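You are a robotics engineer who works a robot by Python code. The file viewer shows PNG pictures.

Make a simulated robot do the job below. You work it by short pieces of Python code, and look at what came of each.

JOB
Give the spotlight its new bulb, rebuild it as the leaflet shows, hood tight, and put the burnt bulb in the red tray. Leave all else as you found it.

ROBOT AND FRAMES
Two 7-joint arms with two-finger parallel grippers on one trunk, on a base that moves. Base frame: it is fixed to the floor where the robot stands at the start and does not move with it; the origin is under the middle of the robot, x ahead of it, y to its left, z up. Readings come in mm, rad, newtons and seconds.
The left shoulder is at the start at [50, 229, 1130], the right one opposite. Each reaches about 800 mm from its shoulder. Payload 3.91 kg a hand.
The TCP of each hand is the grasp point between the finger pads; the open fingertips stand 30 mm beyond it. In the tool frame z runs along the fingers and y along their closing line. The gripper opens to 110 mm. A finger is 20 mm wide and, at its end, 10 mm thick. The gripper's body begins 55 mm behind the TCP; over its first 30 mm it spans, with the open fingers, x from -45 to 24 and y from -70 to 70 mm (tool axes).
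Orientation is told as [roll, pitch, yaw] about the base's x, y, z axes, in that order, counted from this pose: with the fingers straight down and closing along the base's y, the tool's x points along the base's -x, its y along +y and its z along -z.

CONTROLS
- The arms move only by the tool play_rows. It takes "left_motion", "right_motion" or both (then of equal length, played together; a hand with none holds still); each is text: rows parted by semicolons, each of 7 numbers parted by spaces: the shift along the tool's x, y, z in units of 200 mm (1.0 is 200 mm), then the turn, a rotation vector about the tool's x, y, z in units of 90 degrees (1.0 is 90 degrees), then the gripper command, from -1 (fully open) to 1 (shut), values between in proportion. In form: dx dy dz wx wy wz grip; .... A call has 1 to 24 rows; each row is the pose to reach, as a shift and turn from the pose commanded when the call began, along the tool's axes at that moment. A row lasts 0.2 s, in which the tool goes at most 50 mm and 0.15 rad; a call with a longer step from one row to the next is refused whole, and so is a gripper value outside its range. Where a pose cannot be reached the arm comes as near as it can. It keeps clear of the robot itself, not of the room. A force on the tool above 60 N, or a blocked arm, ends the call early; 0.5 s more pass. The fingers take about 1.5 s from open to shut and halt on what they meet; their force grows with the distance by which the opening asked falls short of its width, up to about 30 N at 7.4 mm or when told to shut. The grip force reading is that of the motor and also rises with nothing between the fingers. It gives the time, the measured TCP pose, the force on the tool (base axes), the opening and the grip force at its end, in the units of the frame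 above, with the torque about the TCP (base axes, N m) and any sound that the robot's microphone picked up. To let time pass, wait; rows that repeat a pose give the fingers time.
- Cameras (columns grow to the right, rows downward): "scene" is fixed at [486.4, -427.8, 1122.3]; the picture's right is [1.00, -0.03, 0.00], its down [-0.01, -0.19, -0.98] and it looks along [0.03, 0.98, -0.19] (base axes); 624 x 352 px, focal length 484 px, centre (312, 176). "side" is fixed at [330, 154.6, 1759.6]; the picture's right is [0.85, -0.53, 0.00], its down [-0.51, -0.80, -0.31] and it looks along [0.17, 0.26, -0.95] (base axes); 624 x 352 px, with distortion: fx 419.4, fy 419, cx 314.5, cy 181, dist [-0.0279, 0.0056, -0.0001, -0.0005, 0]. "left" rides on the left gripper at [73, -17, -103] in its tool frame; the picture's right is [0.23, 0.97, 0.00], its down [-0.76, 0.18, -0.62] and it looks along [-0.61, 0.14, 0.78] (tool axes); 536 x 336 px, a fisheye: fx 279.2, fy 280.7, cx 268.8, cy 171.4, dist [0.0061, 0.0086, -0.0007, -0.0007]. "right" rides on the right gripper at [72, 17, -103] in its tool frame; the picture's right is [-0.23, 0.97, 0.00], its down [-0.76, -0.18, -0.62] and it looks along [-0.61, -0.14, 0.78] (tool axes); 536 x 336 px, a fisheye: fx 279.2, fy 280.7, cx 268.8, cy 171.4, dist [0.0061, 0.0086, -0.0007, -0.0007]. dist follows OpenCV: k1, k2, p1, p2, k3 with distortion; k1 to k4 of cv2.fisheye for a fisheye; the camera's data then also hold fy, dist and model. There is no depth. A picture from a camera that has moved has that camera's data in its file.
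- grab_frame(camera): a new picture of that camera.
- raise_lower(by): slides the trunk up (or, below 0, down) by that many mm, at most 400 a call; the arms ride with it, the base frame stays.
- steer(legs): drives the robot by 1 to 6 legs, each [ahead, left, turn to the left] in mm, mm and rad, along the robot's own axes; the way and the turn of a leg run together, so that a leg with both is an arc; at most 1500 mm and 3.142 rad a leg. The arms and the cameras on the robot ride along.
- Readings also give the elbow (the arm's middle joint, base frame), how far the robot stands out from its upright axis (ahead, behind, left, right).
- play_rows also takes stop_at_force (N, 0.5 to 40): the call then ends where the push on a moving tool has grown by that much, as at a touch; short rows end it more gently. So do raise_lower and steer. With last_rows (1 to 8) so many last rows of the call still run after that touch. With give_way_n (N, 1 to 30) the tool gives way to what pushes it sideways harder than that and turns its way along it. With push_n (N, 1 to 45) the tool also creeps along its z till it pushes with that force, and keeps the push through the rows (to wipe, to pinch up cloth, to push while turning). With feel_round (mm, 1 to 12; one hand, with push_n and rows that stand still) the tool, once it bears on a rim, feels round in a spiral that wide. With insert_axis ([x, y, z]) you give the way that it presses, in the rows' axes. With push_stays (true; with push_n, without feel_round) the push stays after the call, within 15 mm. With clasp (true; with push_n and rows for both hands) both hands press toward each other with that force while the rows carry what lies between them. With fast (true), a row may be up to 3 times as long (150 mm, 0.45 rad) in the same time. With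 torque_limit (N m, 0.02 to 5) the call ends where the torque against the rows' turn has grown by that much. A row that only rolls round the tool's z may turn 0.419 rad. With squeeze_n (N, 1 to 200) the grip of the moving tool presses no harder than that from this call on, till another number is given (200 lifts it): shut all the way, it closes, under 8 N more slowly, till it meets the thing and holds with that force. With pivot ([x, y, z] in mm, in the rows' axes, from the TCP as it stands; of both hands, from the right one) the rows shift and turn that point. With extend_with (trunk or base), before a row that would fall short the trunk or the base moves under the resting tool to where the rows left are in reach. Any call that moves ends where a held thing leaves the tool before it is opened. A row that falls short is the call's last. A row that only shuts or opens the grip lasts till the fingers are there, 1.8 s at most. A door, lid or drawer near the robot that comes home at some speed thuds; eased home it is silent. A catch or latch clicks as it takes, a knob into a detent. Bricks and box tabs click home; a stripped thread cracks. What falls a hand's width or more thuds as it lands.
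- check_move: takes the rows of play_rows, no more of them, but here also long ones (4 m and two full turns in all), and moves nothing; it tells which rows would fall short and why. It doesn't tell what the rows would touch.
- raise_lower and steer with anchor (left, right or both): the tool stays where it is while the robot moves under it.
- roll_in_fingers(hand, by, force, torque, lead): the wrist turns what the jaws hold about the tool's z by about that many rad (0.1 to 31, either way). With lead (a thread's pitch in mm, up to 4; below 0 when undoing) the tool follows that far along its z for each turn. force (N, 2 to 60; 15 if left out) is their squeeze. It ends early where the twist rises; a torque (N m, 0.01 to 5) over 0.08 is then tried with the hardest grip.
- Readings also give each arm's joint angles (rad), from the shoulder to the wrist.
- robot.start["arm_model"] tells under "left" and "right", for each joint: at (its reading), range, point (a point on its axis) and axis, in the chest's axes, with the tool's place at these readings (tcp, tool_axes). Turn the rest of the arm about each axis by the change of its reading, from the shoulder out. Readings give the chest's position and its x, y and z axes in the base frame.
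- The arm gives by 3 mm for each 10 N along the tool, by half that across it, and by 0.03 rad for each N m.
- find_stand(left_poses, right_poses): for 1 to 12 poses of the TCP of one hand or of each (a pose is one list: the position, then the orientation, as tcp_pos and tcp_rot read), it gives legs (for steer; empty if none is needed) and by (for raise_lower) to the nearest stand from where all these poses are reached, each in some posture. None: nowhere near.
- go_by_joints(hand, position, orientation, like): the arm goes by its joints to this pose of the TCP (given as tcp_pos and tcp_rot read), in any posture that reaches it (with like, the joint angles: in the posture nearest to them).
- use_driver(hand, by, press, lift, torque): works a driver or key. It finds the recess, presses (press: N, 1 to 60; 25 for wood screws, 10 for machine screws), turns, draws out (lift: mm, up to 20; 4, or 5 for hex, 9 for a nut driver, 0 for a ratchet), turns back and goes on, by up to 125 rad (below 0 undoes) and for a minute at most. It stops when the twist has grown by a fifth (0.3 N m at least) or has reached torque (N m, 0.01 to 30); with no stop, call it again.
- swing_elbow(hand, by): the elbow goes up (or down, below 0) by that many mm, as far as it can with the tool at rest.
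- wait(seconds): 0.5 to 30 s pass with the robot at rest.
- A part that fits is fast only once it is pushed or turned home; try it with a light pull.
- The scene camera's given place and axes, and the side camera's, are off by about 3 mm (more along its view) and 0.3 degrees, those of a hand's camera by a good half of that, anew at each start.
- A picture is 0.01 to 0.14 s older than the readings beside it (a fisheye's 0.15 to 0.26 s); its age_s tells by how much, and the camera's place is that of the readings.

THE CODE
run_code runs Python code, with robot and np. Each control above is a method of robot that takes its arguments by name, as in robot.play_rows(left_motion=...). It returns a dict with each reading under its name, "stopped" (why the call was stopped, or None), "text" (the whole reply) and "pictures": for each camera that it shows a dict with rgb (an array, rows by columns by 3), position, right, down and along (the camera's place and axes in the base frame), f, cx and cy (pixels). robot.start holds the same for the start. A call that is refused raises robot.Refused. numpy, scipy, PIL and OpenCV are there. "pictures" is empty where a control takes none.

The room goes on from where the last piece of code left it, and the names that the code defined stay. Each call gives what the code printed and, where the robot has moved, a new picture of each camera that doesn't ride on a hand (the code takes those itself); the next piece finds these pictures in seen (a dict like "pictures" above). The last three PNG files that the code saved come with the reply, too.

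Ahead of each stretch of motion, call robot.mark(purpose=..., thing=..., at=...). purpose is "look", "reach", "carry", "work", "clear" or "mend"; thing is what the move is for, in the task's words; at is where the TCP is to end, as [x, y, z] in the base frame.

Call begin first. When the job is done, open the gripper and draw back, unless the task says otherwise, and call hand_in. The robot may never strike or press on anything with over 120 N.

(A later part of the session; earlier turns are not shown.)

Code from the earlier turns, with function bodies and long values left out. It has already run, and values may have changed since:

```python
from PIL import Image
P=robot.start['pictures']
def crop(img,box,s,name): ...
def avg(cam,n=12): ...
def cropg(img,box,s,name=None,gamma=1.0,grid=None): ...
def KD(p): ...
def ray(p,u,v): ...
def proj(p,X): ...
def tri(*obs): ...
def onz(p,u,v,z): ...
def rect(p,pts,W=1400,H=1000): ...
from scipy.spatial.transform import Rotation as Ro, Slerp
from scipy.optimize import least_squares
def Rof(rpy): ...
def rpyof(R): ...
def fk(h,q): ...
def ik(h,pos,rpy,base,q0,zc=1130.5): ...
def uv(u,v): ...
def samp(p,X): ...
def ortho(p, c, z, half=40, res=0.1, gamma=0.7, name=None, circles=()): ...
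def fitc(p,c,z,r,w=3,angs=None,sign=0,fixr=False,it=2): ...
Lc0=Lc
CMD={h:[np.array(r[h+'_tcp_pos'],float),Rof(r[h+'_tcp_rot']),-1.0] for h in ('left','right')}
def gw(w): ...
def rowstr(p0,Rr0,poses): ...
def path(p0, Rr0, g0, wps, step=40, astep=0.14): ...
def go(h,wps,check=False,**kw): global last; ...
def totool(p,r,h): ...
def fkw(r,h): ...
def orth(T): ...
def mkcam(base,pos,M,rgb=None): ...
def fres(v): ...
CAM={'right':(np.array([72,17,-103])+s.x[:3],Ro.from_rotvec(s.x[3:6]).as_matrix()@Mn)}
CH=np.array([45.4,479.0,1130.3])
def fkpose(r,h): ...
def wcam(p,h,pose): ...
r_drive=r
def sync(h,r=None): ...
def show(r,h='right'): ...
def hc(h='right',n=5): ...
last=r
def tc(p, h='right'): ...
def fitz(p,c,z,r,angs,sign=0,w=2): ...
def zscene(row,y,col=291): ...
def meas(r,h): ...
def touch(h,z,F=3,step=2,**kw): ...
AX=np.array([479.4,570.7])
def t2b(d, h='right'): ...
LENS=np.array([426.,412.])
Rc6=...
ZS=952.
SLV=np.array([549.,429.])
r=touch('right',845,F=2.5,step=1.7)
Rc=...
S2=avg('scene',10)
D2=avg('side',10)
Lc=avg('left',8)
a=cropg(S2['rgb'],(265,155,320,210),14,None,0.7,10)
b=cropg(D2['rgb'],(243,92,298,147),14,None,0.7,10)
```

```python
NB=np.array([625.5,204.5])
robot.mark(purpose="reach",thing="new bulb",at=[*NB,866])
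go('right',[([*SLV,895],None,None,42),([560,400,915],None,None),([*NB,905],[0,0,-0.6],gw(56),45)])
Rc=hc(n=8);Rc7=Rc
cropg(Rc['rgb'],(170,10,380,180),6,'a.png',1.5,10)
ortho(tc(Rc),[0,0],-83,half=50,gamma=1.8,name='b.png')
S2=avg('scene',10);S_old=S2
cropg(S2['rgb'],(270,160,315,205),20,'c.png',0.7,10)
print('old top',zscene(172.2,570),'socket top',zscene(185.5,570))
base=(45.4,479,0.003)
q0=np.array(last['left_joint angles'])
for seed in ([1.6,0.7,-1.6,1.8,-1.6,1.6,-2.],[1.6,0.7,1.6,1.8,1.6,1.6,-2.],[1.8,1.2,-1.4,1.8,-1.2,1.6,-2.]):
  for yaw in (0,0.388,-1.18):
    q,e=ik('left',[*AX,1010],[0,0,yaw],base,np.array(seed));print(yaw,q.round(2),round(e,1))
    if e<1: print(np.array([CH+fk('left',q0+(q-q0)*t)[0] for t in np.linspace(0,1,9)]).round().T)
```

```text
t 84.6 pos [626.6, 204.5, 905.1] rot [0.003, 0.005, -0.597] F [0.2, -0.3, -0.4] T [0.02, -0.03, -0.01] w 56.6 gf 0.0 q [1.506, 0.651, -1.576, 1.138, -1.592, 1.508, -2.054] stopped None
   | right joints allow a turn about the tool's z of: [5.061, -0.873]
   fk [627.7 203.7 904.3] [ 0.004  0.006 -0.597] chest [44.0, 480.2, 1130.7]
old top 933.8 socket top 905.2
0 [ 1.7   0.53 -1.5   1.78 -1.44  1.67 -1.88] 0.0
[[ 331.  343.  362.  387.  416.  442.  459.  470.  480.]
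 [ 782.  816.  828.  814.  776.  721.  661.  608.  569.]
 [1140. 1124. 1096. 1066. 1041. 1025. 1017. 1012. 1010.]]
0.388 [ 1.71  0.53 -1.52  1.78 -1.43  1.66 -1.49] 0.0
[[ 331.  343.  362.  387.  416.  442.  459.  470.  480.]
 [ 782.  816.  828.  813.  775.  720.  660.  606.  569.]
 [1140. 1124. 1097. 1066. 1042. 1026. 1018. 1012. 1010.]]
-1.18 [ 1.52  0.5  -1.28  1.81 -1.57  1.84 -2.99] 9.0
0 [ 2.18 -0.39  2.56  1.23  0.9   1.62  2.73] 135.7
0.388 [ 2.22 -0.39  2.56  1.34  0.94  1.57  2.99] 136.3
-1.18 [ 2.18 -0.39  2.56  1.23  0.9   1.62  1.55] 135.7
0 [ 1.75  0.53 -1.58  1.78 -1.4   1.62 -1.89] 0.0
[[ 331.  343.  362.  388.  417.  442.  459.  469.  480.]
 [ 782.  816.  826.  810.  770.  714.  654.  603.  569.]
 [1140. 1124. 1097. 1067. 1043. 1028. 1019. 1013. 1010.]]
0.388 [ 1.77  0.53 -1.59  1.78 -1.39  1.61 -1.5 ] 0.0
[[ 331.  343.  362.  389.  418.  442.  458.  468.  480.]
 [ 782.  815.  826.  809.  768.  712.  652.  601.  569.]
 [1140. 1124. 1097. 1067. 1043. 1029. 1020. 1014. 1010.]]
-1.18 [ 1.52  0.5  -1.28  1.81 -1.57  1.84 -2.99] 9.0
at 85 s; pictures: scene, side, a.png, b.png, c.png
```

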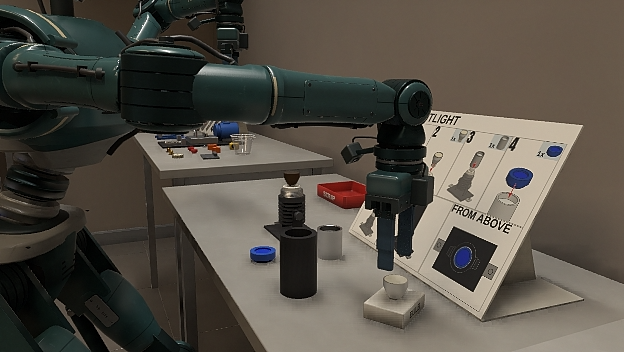

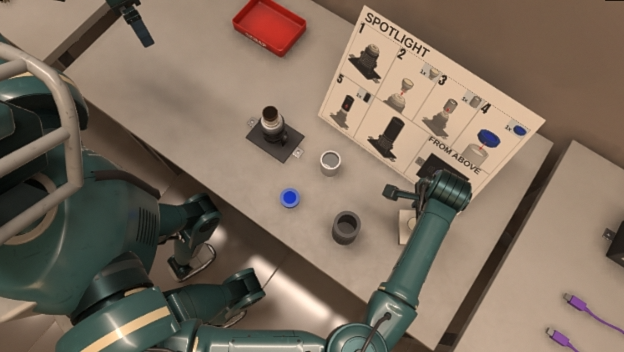

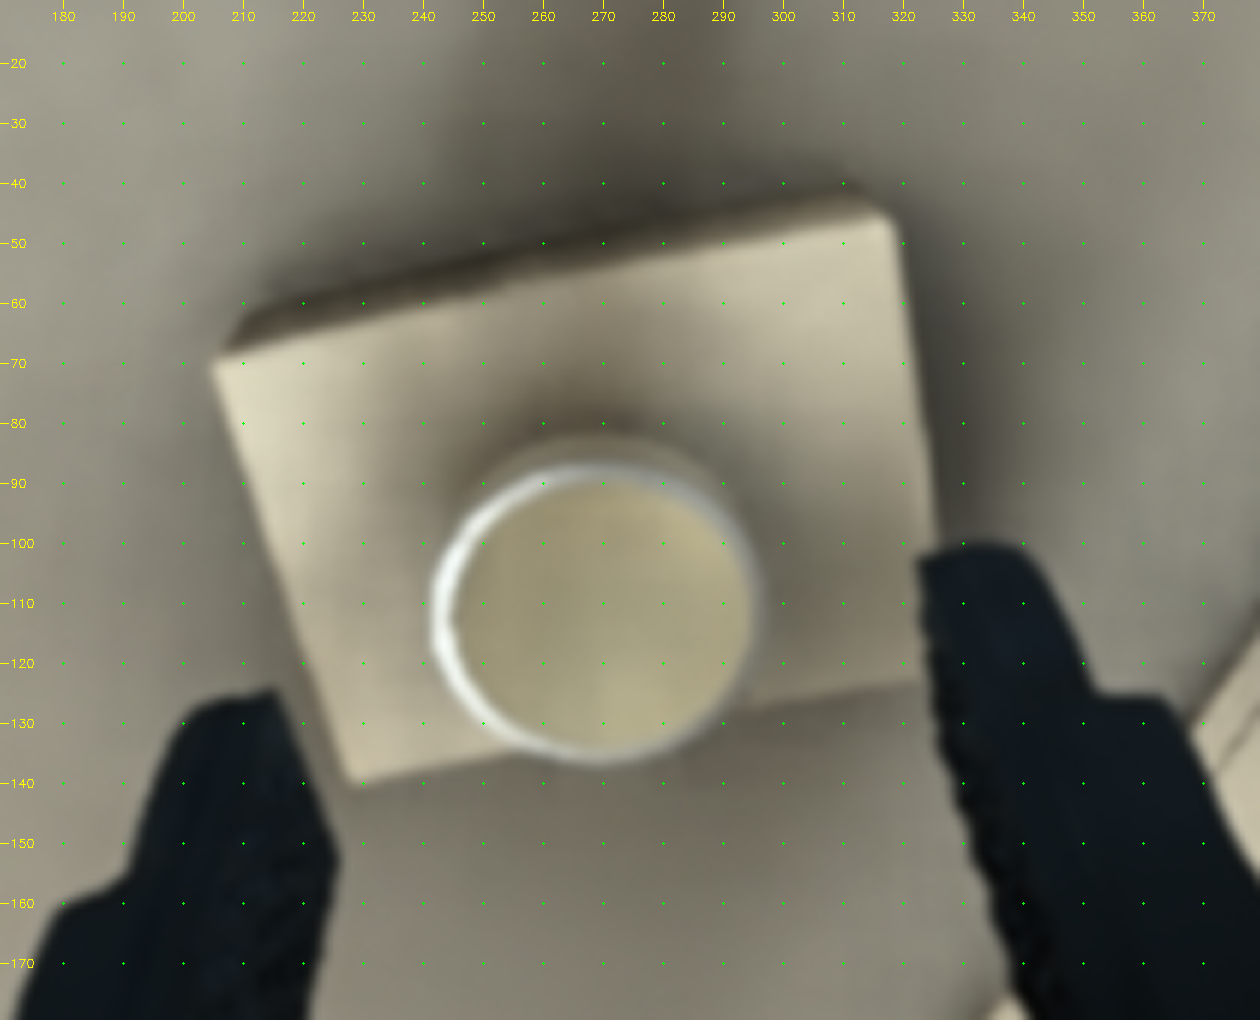

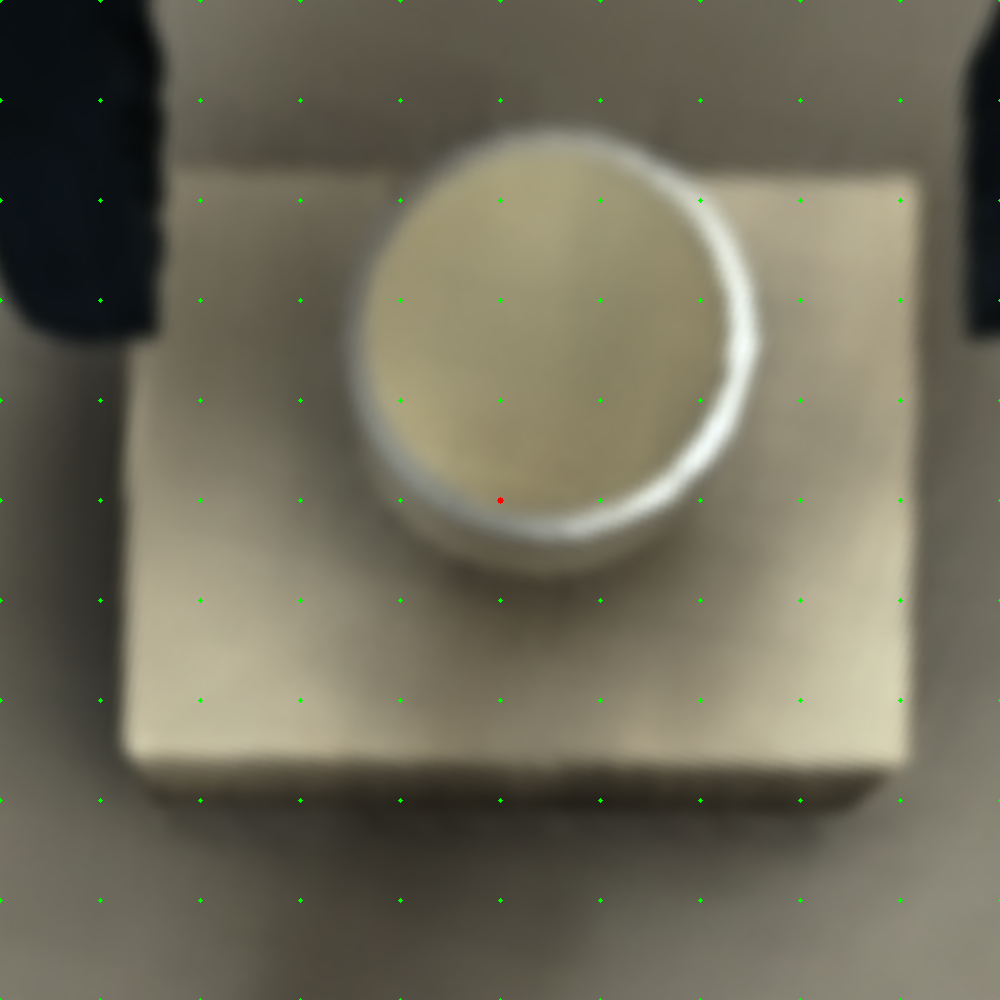

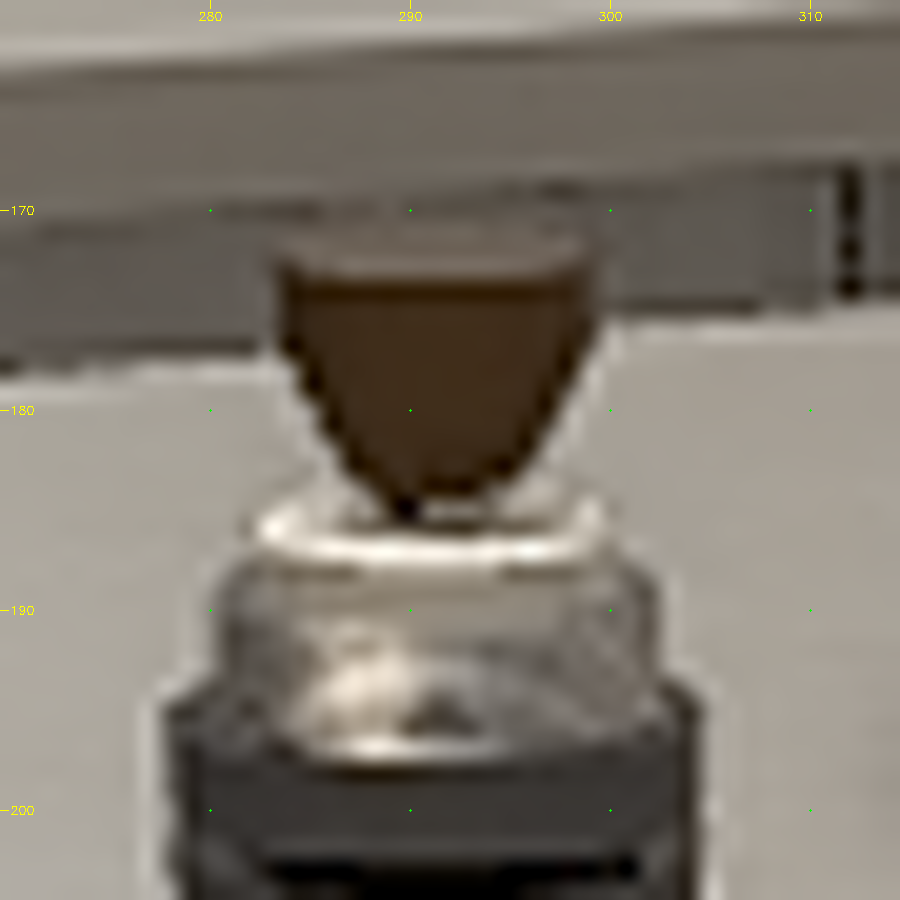

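```python
robot.mark(purpose="reach",thing="burnt bulb",at=[*AX,948])
q,e=ik('left',[*AX,990],[0,0,0.388],base,np.array([1.68,0.53,-1.53,1.78,-1.46,1.63,-1.49]))
r=robot.go_by_joints(hand='left',position=[*AX,990.],orientation=[0,0,0.388],like=[float(x) for x in q]);last=r
show(r,'left');show(r,'right')
CMD['left']=[np.array([*AX,990.]),Rof([0,0,0.388]),-1]
Lc=avg('left',8);Lc1=Lc;r_L1=r
TL=totool(Lc,r,'left');TL0=totool(Lc0,r_drive,'left');TLs=totool(P['left'],robot.start,'left')
print(TL['position'],TL0['position'],TLs['position'])
a=np.hstack([cropg(TL0['rgb'],(130,80,180,130),14,None,0.6,10),cropg(TL0['rgb'],(345,122,395,172),14,None,0.6,10)])
b=np.hstack([cropg(TL['rgb'],(130,80,180,130),14,None,0.6,10),cropg(TL['rgb'],(345,122,395,172),14,None,0.6,10)])
Image.fromarray(np.vstack([a,b])).save('a.png')
cropg(Lc['rgb'],(140,0,400,200),5,'b.png',0.7,50)
```

```text
Traceback (most recent call last):
  File "code24", line 4, in <module>
    r=robot.go_by_joints(hand='left',position=[*AX,990.],orientation=[0,0,0.388],like=[float(x) for x in q]);last=r
Refused: it found no way there; nothing moved
at 85 s; pictures: scene, side
```

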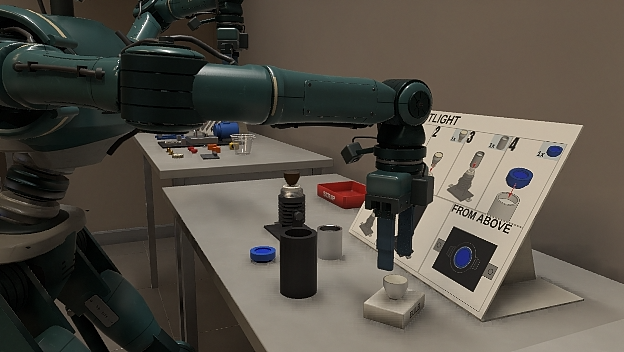

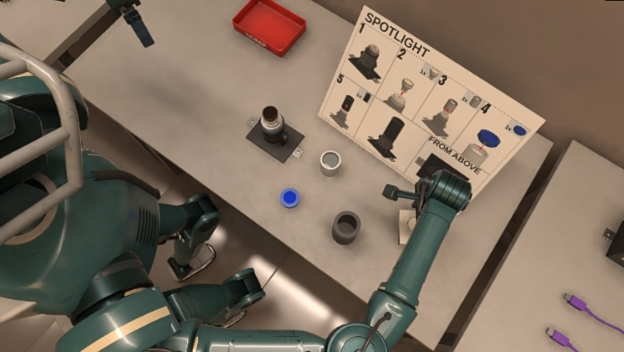

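```python
sync('left');print(CMD['left'])
go('left',[([470,590,1030],[0,0,0.388],gw(56)),([*AX,990],None,None),([*AX,948],None,None)],check=True)
q0=np.array(last['left_joint angles'])
for t in np.linspace(0,1,9):
    a,b,pts=fk('left',q0+(q-q0)*t);print((CH+a).round(),rpyof(b).round(2),(CH+pts[3]).round(),(CH+pts[5]).round())
```

```text
[array([ 329.784,  783.213, 1139.614]), array([[-1.   , -0.002,  0.   ],
       [-0.002,  1.   ,  0.001],
       [-0.   ,  0.001, -1.   ]]), -1.0]
11 left hand would fall short: row 8, 9, 10, 11 (row 8: joint 1, 2 at its end (1 is at the shoulder); short by 22.0 mm and 0.0 rad; another posture of the arm reaches the last pose; with extend_with the robot looks for a place from which the rows are in reach)
[ 331.  782. 1140.] [ 0. -0. -0.] [  98.  970. 1297.] [ 331.  782. 1330.]
[ 344.  816. 1122.] [-0.18 -0.01  0.23] [  83.  999. 1239.] [ 334.  848. 1309.]
[ 363.  828. 1093.] [-0.33  0.05  0.38] [  93. 1015. 1178.] [ 349.  889. 1272.]
[ 388.  813. 1060.] [-0.43  0.15  0.45] [ 124. 1017. 1125.] [ 378.  896. 1231.]
[ 417.  774. 1033.] [-0.46  0.25  0.45] [ 173. 1006. 1089.] [ 417.  869. 1198.]
[ 442.  719. 1014.] [-0.43  0.29  0.43] [ 231.  982. 1074.] [ 455.  811. 1180.]
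[ 459.  659. 1003.] [-0.32  0.28  0.4 ] [ 289.  946. 1082.] [ 481.  734. 1176.]
[469. 606. 995.] [-0.17  0.18  0.39] [ 338.  901. 1113.] [ 489.  649. 1179.]
[480. 569. 990.] [0.   0.   0.39] [ 371.  849. 1159.] [ 480.  569. 1180.]
at 85 s; pictures: scene, side
```

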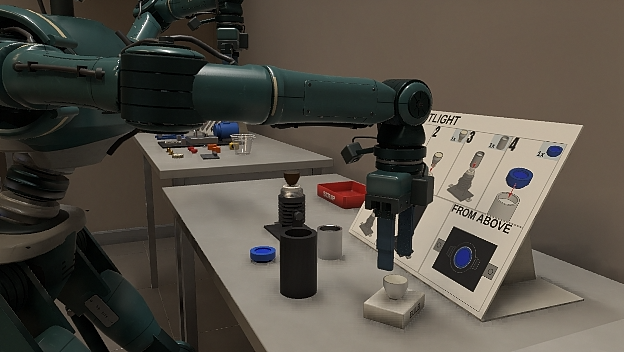

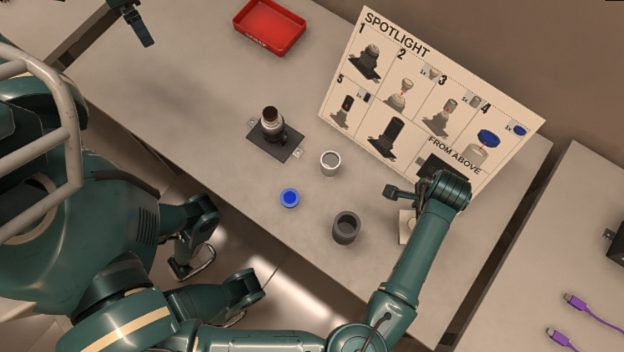

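```python
ok=False
for pos in ([465.,595.,1040.],[440.,630.,1070.],[410.,680.,1090.]):
    for seed in ([1.68,0.53,-1.53,1.78,-1.46,1.63,-1.49],[1.2,0.53,-0.9,1.78,-1.7,1.9,-1.49]):
        q,e=ik('left',pos,[0,0,0.388],base,np.array(seed))
        try:
            r=robot.go_by_joints(hand='left',position=pos,orientation=[0.,0.,0.388],like=[float(x) for x in q]);ok=True;break
        except robot.Refused as ex: print(pos,q.round(2),ex)
    if ok:break
if ok:
    last=r;show(r,'left');show(r,'right');CMD['left']=[np.array(pos),Rof([0,0,0.388]),-1]
    go('left',[([*AX,990],None,gw(56)),([*AX,948],None,None)],check=True)
```

```text
t 88.2 pos [465.0, 596.6, 1039.1] rot [0.002, 0.003, 0.387] F [0.4, -0.4, 0.2] T [0.03, 0.03, 0.0] w 110.1 gf 0.1 q [1.731, 0.604, -1.447, 1.84, -1.382, 1.742, -1.497] stopped None
   fk [ 466.1  594.2 1039.6] [0.001 0.002 0.387] chest [44.0, 480.1, 1130.8]
t 88.2 pos [626.5, 205.0, 905.2] rot [0.003, 0.004, -0.597] F [0.2, -0.8, 0.0] T [-0.05, -0.02, 0.0] w 56.6 gf 0.1 q [1.508, 0.651, -1.578, 1.14, -1.592, 1.508, -2.053] stopped None
   fk [627.6 203.9 904.8] [ 0.003  0.004 -0.596] chest [44.0, 480.1, 1130.8]
4 every row is in reach
at 88 s; pictures: scene, side
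```

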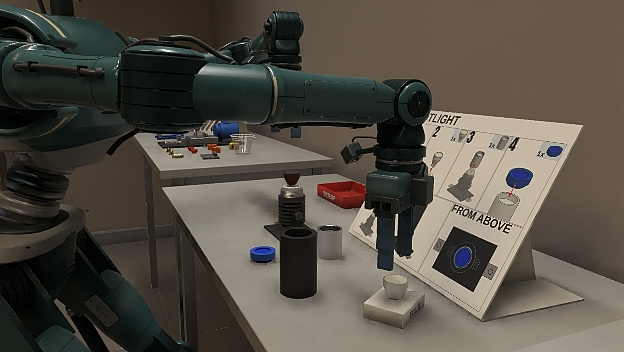

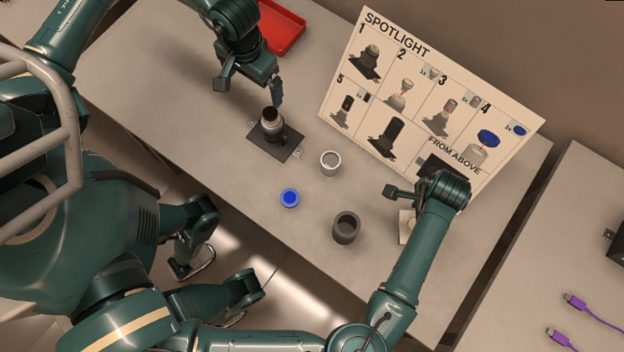

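```python
Lc1=avg('left',8);r_L1=last
go('left',[([*AX,985],None,gw(56),32)])
Lc2=avg('left',8);r_L2=last
TL1=totool(Lc1,r_L1,'left');TL2=totool(Lc2,r_L2,'left');TL0=totool(Lc0,r_drive,'left');TLs=totool(P['left'],robot.start,'left')
print(TL1['position'],TL2['position'],TL0['position'],TLs['position'])
a=np.hstack([cropg(TL1['rgb'],(130,80,180,130),14,None,0.6,10),cropg(TL1['rgb'],(345,122,395,172),14,None,0.6,10)])
b=np.hstack([cropg(TL2['rgb'],(180,90,230,140),14,None,0.6,10),cropg(TL2['rgb'],(300,112,350,162),14,None,0.6,10)])
Image.fromarray(np.vstack([a,b])).save('a.png')
cropg(Lc2['rgb'],(140,0,400,200),5,'b.png',0.7,50)
```

```text
t 89.0 pos [479.4, 571.3, 984.9] rot [0.001, -0.004, 0.387] F [-0.2, -1.4, -0.2] T [-0.02, -0.01, -0.03] w 59.4 gf 0.0 q [1.635, 0.534, -1.51, 1.798, -1.499, 1.651, -1.489] stopped None
   | left joints allow a turn about the tool's z of: [1.396, -4.538]
   fk [479.9 570.9 984.3] [ 0.002 -0.003  0.387] chest [44.0, 480.1, 1130.8]
[  73.815  -19.833 -104.919] [  73.756  -17.075 -103.213] [  71.96   -18.685 -103.328] [  73.219  -16.427 -102.827]
at 89 s; pictures: scene, side, a.png, b.png
```

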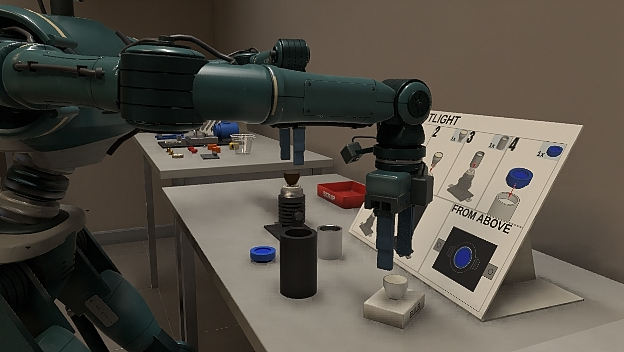

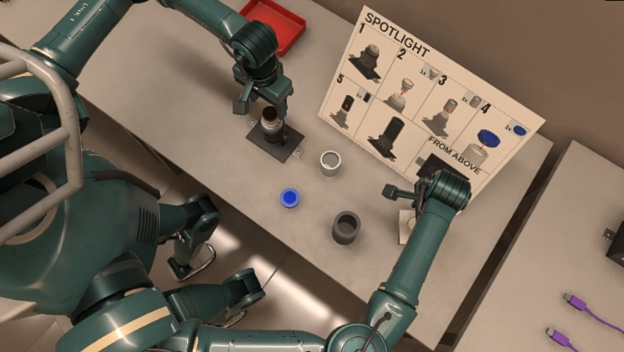

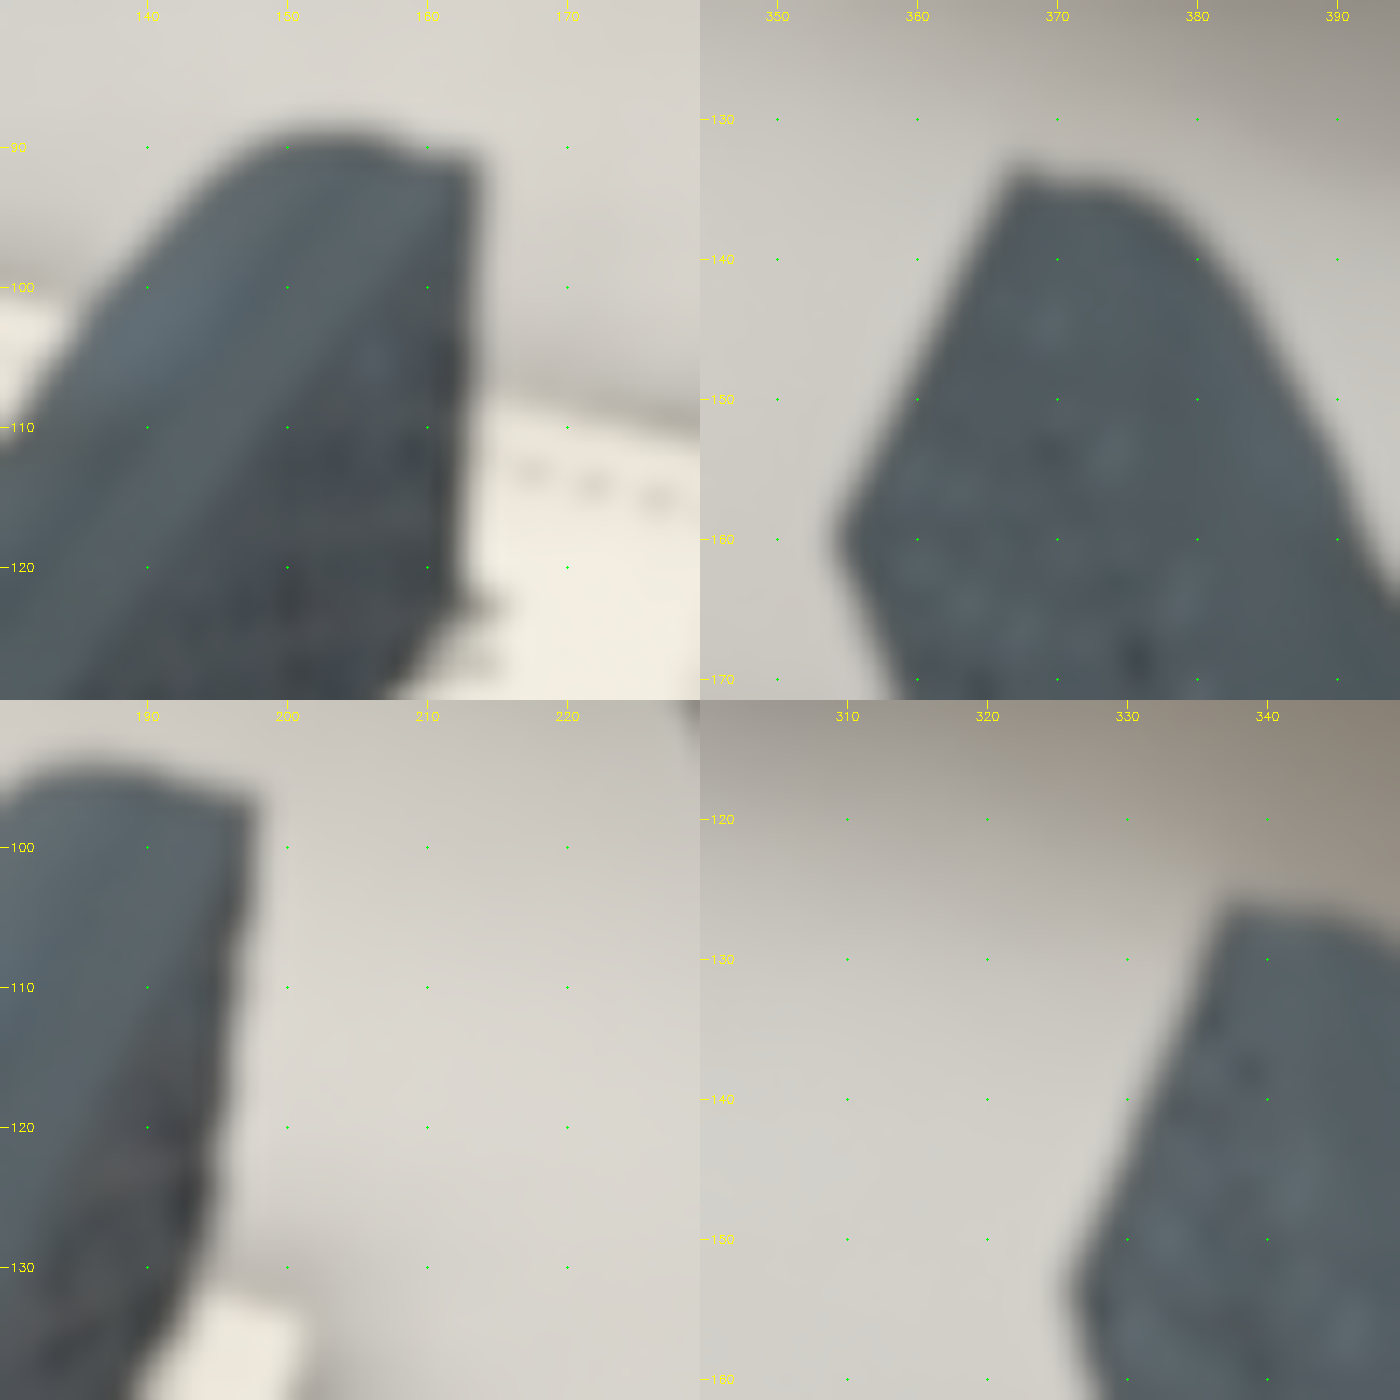

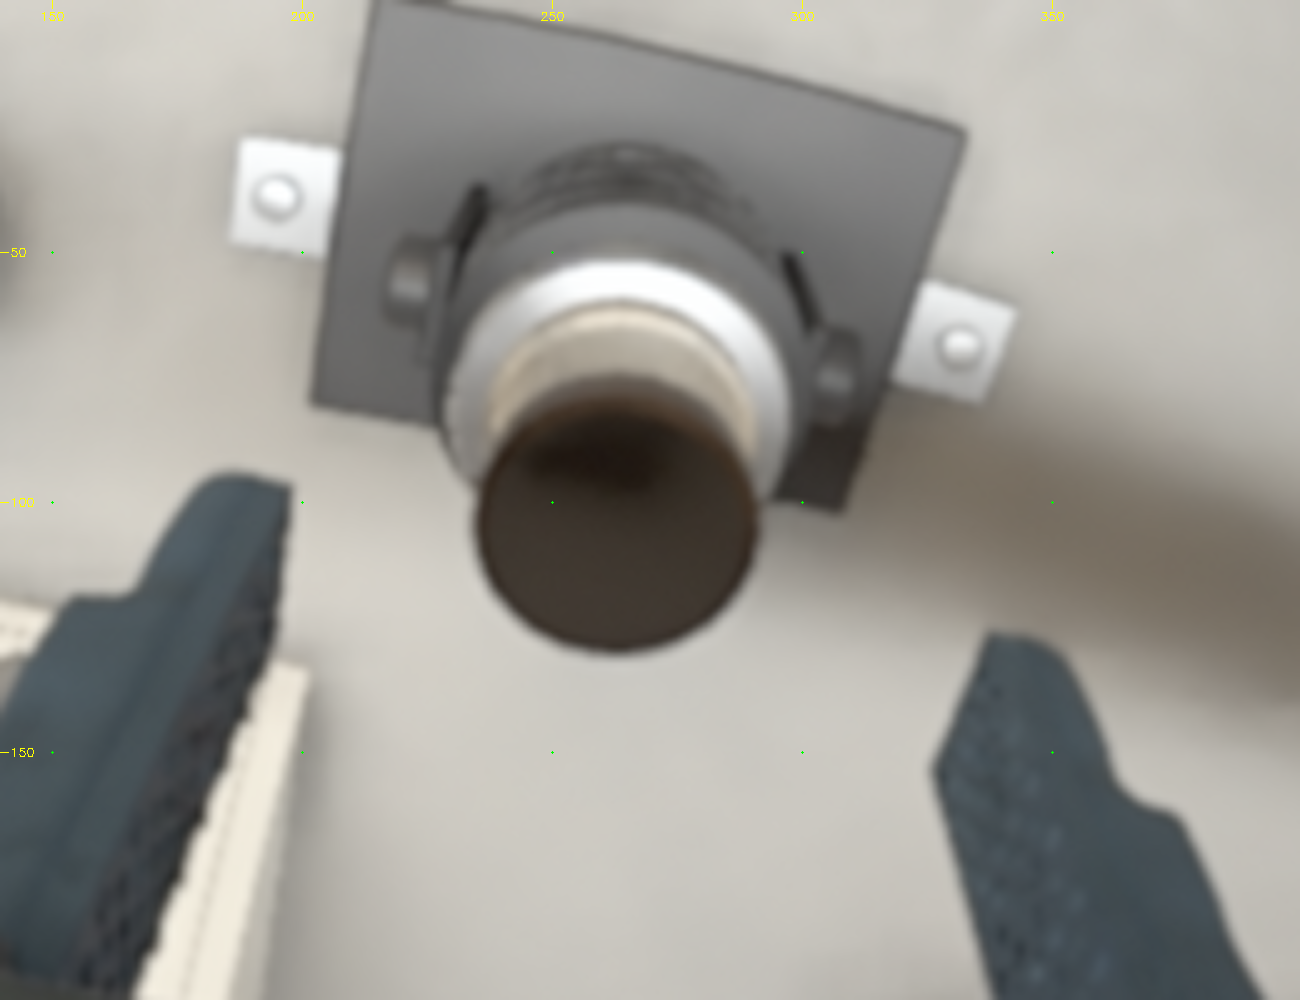

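```python
MnL=orth({k:(TL0[k]+TL1[k]+TL2[k]+TLs[k])/4 for k in ('right','down','along')})
fobsL=[(110,[(164.1,90.7),(162.3,123.0),(366.4,132.6),(353.9,159.7)]),(None,[(198.3,96.3),(194.6,128.5),(337.0,125.2),(325.4,153.3)])]
def fresL(v):
    c=mkcam(TL1,np.array([73,-17,-103])+v[:3],Ro.from_rotvec(v[3:6]).as_matrix()@MnL);o=[]
    for w,pts in fobsL:
        w=w or v[9];a=v[6];z=30+v[7];y=w/2+v[8]
        o.append(((proj(c,[[a,-y,z],[-a,-y,z],[a,y,z],[-a,y,z]])-pts)/0.4).ravel())
    return np.r_[np.concatenate(o),v[:3]/1.7,v[3:6]/0.003,v[7]/0.7,v[8]/0.4]
s=least_squares(fresL,[0,0,0,0,0,0,10,0,0,70]);print(s.x,s.fun[:16]*0.4)
CAM['left']=(np.array([73,-17,-103])+s.x[:3],Ro.from_rotvec(s.x[3:6]).as_matrix()@MnL)
Lc=avg('left',8);Lc3=Lc;Rc=avg('right',8);Rc8=Rc
for p in (Lc2,Lc3):
  for z in (-50,-52): print(z,fitc(tc(p,'left'),[0,0],z,17.3,w=2.5,angs=range(-80,105,5),sign=1))
for p in (Rc7,Rc8):
  for z in (-54,-56): print(z,fitc(tc(p),[3,-2],z,17.3,w=1.5,angs=range(-150,60,5),sign=-1))
cropg(Lc['rgb'],(140,0,400,200),5,'b.png',0.7,50)
ortho(tc(Lc,'left'),[0,0],-180,half=90,res=0.2,name='a.png')
print(robot.grab_frame(camera='left')['text'],Lc['age_s'])
```

```text
[-1.825  1.747  3.314 -0.002  0.     0.001  9.596 -0.562  0.582 73.259] [-0.153  0.104  0.466 -0.184  0.22   0.023 -0.285 -0.052 -0.193  0.024  0.143 -0.152  0.021 -0.06  -0.162  0.289]
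-50 [-1.39 -2.18 16.82  0.04]
-52 [-0.48 -2.01 17.05  0.04]
-50 [-1.38 -2.18 16.82  0.04]
-52 [-0.48 -2.01 17.06  0.03]
-54 [ 2.6  -2.19 17.06  0.07]
-56 [ 3.58 -2.43 17.26  0.06]
-54 [ 3.06 -2.83 16.92  0.09]
-56 [ 4.03 -3.03 17.16  0.08]
taken 0.157
at 89 s; pictures: b.png, a.png
```

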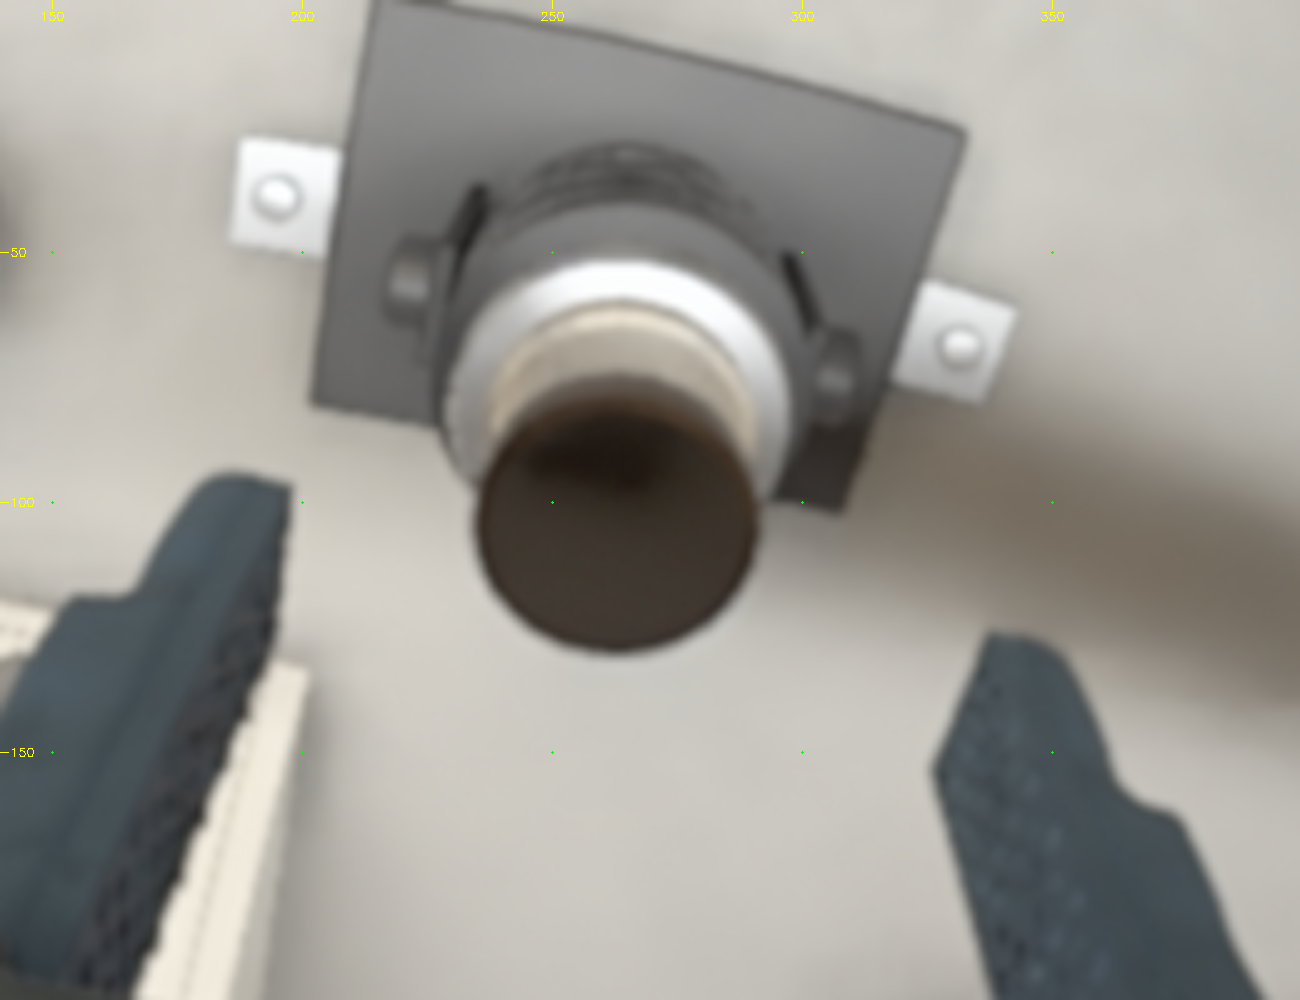

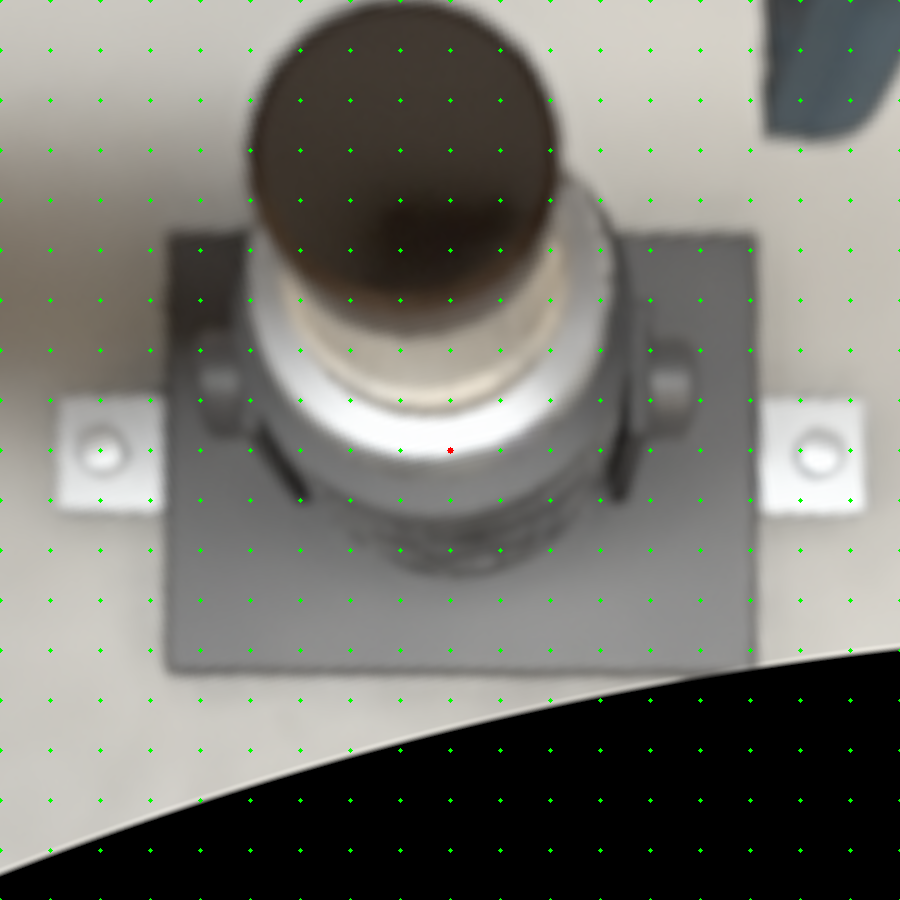

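```python
CMD['left'][0]=np.array([*AX,985])-t2b([-0.5,-1.8],'left')
ZB=947.
go('left',[([*AX,ZB],None,gw(50),19),([*AX,ZB],None,1)],squeeze_n=20)
Lc=avg('left',6);Lc4=Lc
print(fitc(tc(Lc,'left'),[0,0],-13.5,17.1,w=2.5,angs=range(-40,55,5),sign=1))
robot.mark(purpose="work",thing="burnt bulb",at=[*AX,ZB+22])
r=go('left',[([*AX,ZB+22],None,None,2.75)],stop_at_force=22)
Lc=avg('left',6);Lc5=Lc
print(fitc(tc(Lc,'left'),[0,0],-13.5,17.1,w=2.5,angs=range(-40,55,5),sign=1))
Image.fromarray(np.hstack([cropg(p['rgb'],(190,30,350,200),5,None,0.7,50) for p in (Lc4,Lc5)])).save('b.png')
S2=avg('scene',10)
cropg(S2['rgb'],(270,150,315,205),18,'c.png',0.7,10)
```

```text
t 91.0 pos [479.5, 568.8, 946.2] rot [0.003, -0.004, 0.387] F [-0.4, -0.2, 0.8] T [-0.01, 0.03, -0.01] w 33.9 gf 17.9 q [1.569, 0.531, -1.553, 1.805, -1.573, 1.592, -1.484] stopped None
   | left joints allow a turn about the tool's z of: [1.396, -4.363]
   | heard: pop
   fk [480.  569.1 945.2] [ 0.004 -0.005  0.387] chest [44.0, 480.1, 1130.8]
[ 0.73  0.3  17.17  0.05]
t 93.1 pos [479.7, 568.2, 968.2] rot [-0.002, 0.0, 0.388] F [-0.5, 0.5, -0.4] T [0.02, 0.0, -0.02] w 33.9 gf 17.3 q [1.604, 0.531, -1.522, 1.798, -1.529, 1.627, -1.487] stopped None
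   | left joints allow a turn about the tool's z of: [1.396, -4.538]
   fk [480.7 568.9 968.5] [-0.001 -0.001  0.389] chest [44.0, 480.1, 1130.8]
[ 0.7   0.29 17.19  0.04]
at 93 s; pictures: scene, side, b.png, c.png
```

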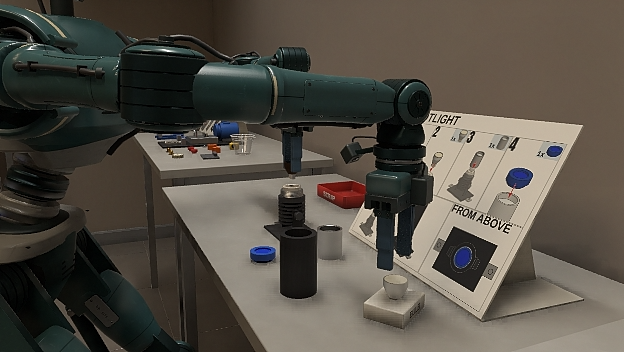

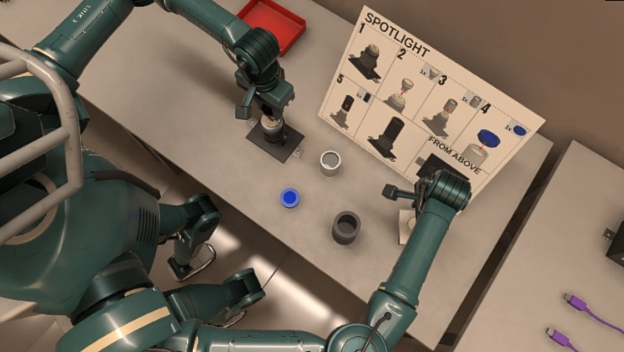

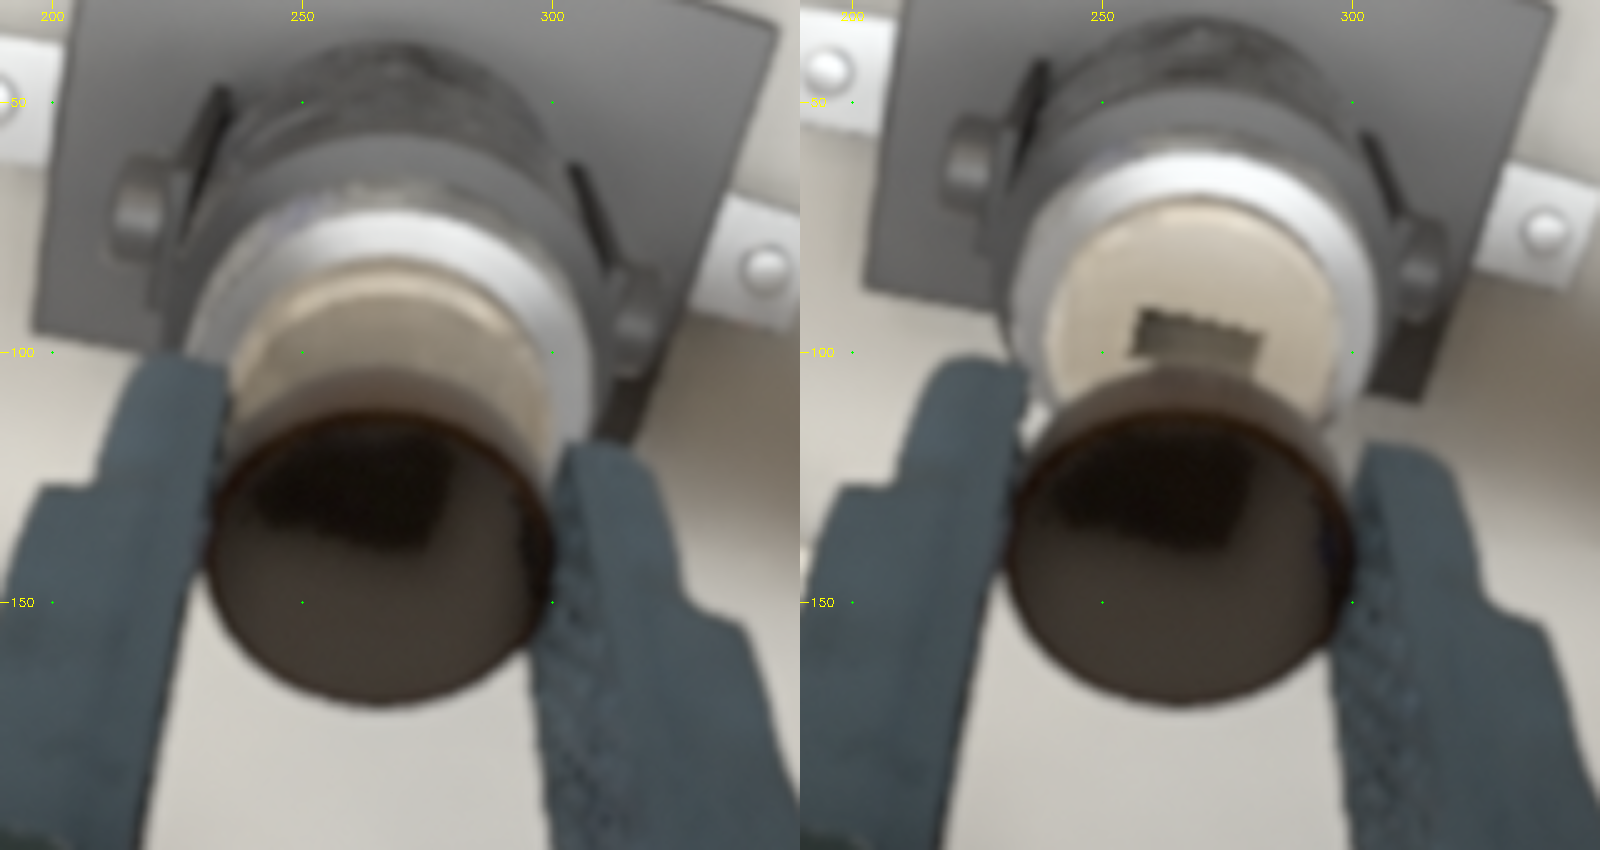

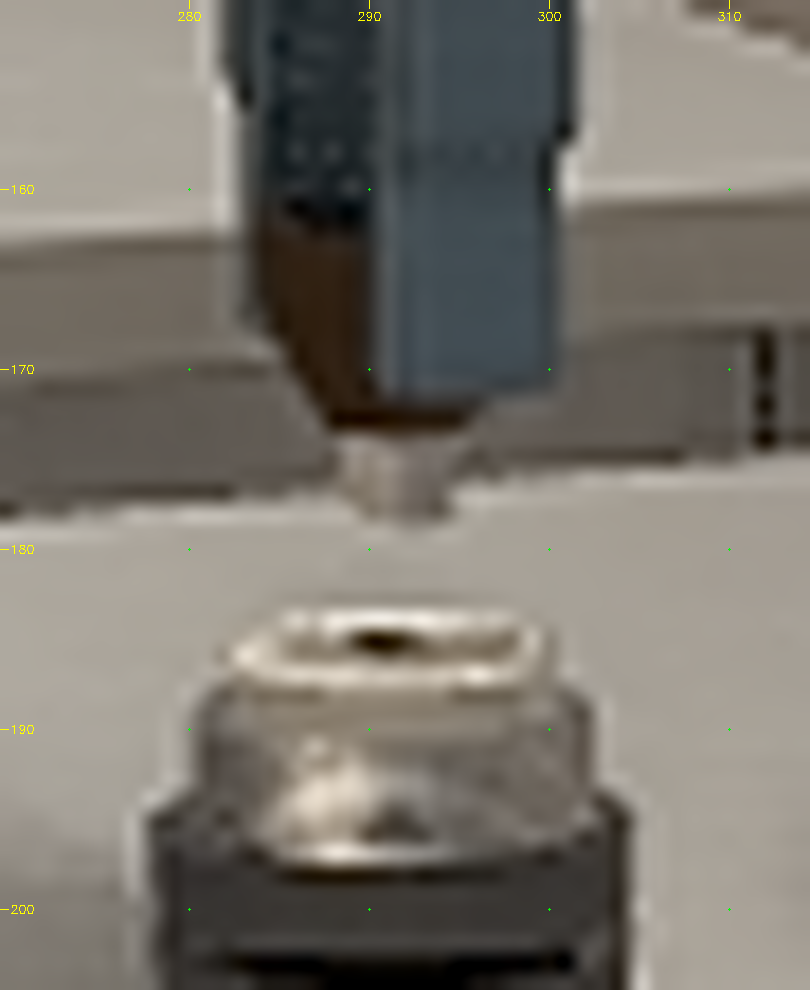

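```python
def go2(wl,wr,**kw):
    global last
    pl=path(*CMD['left'],wl);pr=path(*CMD['right'],wr);n=max(len(pl),len(pr))
    pl+= [pl[-1]]*(n-len(pl));pr+=[pr[-1]]*(n-len(pr))
    r=robot.play_rows(left_motion=rowstr(*CMD['left'][:2],pl),right_motion=rowstr(*CMD['right'][:2],pr),**kw);last=r
    CMD['left']=list(pl[-1]);CMD['right']=list(pr[-1])
    if r['stopped']: sync('left');sync('right')
    show(r,'left');show(r,'right');return r
ortho(tc(Lc5,'left'),[0,0],-63,half=30,res=0.07,name='a.png')
NB=(CMD['right'][0]+t2b([3.5,-2.8]))[:2];print(NB)
robot.mark(purpose="carry",thing="burnt bulb",at=[545,800,985])
go2([([481,580,985],None,None),([492,620,998],None,None,45),([545,800,985],None,None,40)],[([*NB,863.5],[0,0,-0.61],gw(50),9)])
Rc=hc(n=8);Rc9=Rc
for z in (-13.5,): print(z,fitc(tc(Rc),[0,0],z,17.1,w=1.5,angs=range(-150,60,5),sign=-1))
ortho(tc(Rc),[0,0],-13.5,half=30,res=0.07,gamma=1.5,name='b.png',circles=[(0,0,17.1)])
S2=avg('scene',10)
cropg(S2['rgb'],(355,255,435,335),10,'c.png',1,10)
```

```text
[626.808 200.213]
t 95.1 pos [546.2, 799.6, 984.4] rot [-0.002, 0.0, 0.388] F [-0.7, -0.8, -0.3] T [0.02, 0.01, 0.01] w 33.9 gf 17.2 q [1.607, 0.958, -1.491, 1.557, -1.55, 1.679, -2.155] stopped None
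   | left joints allow a turn about the tool's z of: [0.698, -5.061]
   | right joints allow a turn about the tool's z of: [5.061, -0.873]
   fk [546.2 799.1 982.1] [-0.002  0.     0.388] chest [44.1, 479.0, 1131.7]
t 95.1 pos [629.1, 202.4, 863.0] rot [0.004, 0.003, -0.607] F [0.1, 0.1, 0.3] T [-0.01, -0.01, 0.0] w 50.3 gf 0.0 q [1.436, 0.634, -1.593, 1.094, -1.616, 1.431, -2.068] stopped None
   | left joints allow a turn about the tool's z of: [0.698, -5.061]
   | right joints allow a turn about the tool's z of: [5.061, -0.873]
   fk [629.2 200.1 861.7] [ 0.002  0.005 -0.607] chest [44.1, 479.0, 1131.7]
-13.5 [ 2.09 -0.7  17.37  0.19]
at 95 s; pictures: scene, side, a.png, b.png, c.png
```

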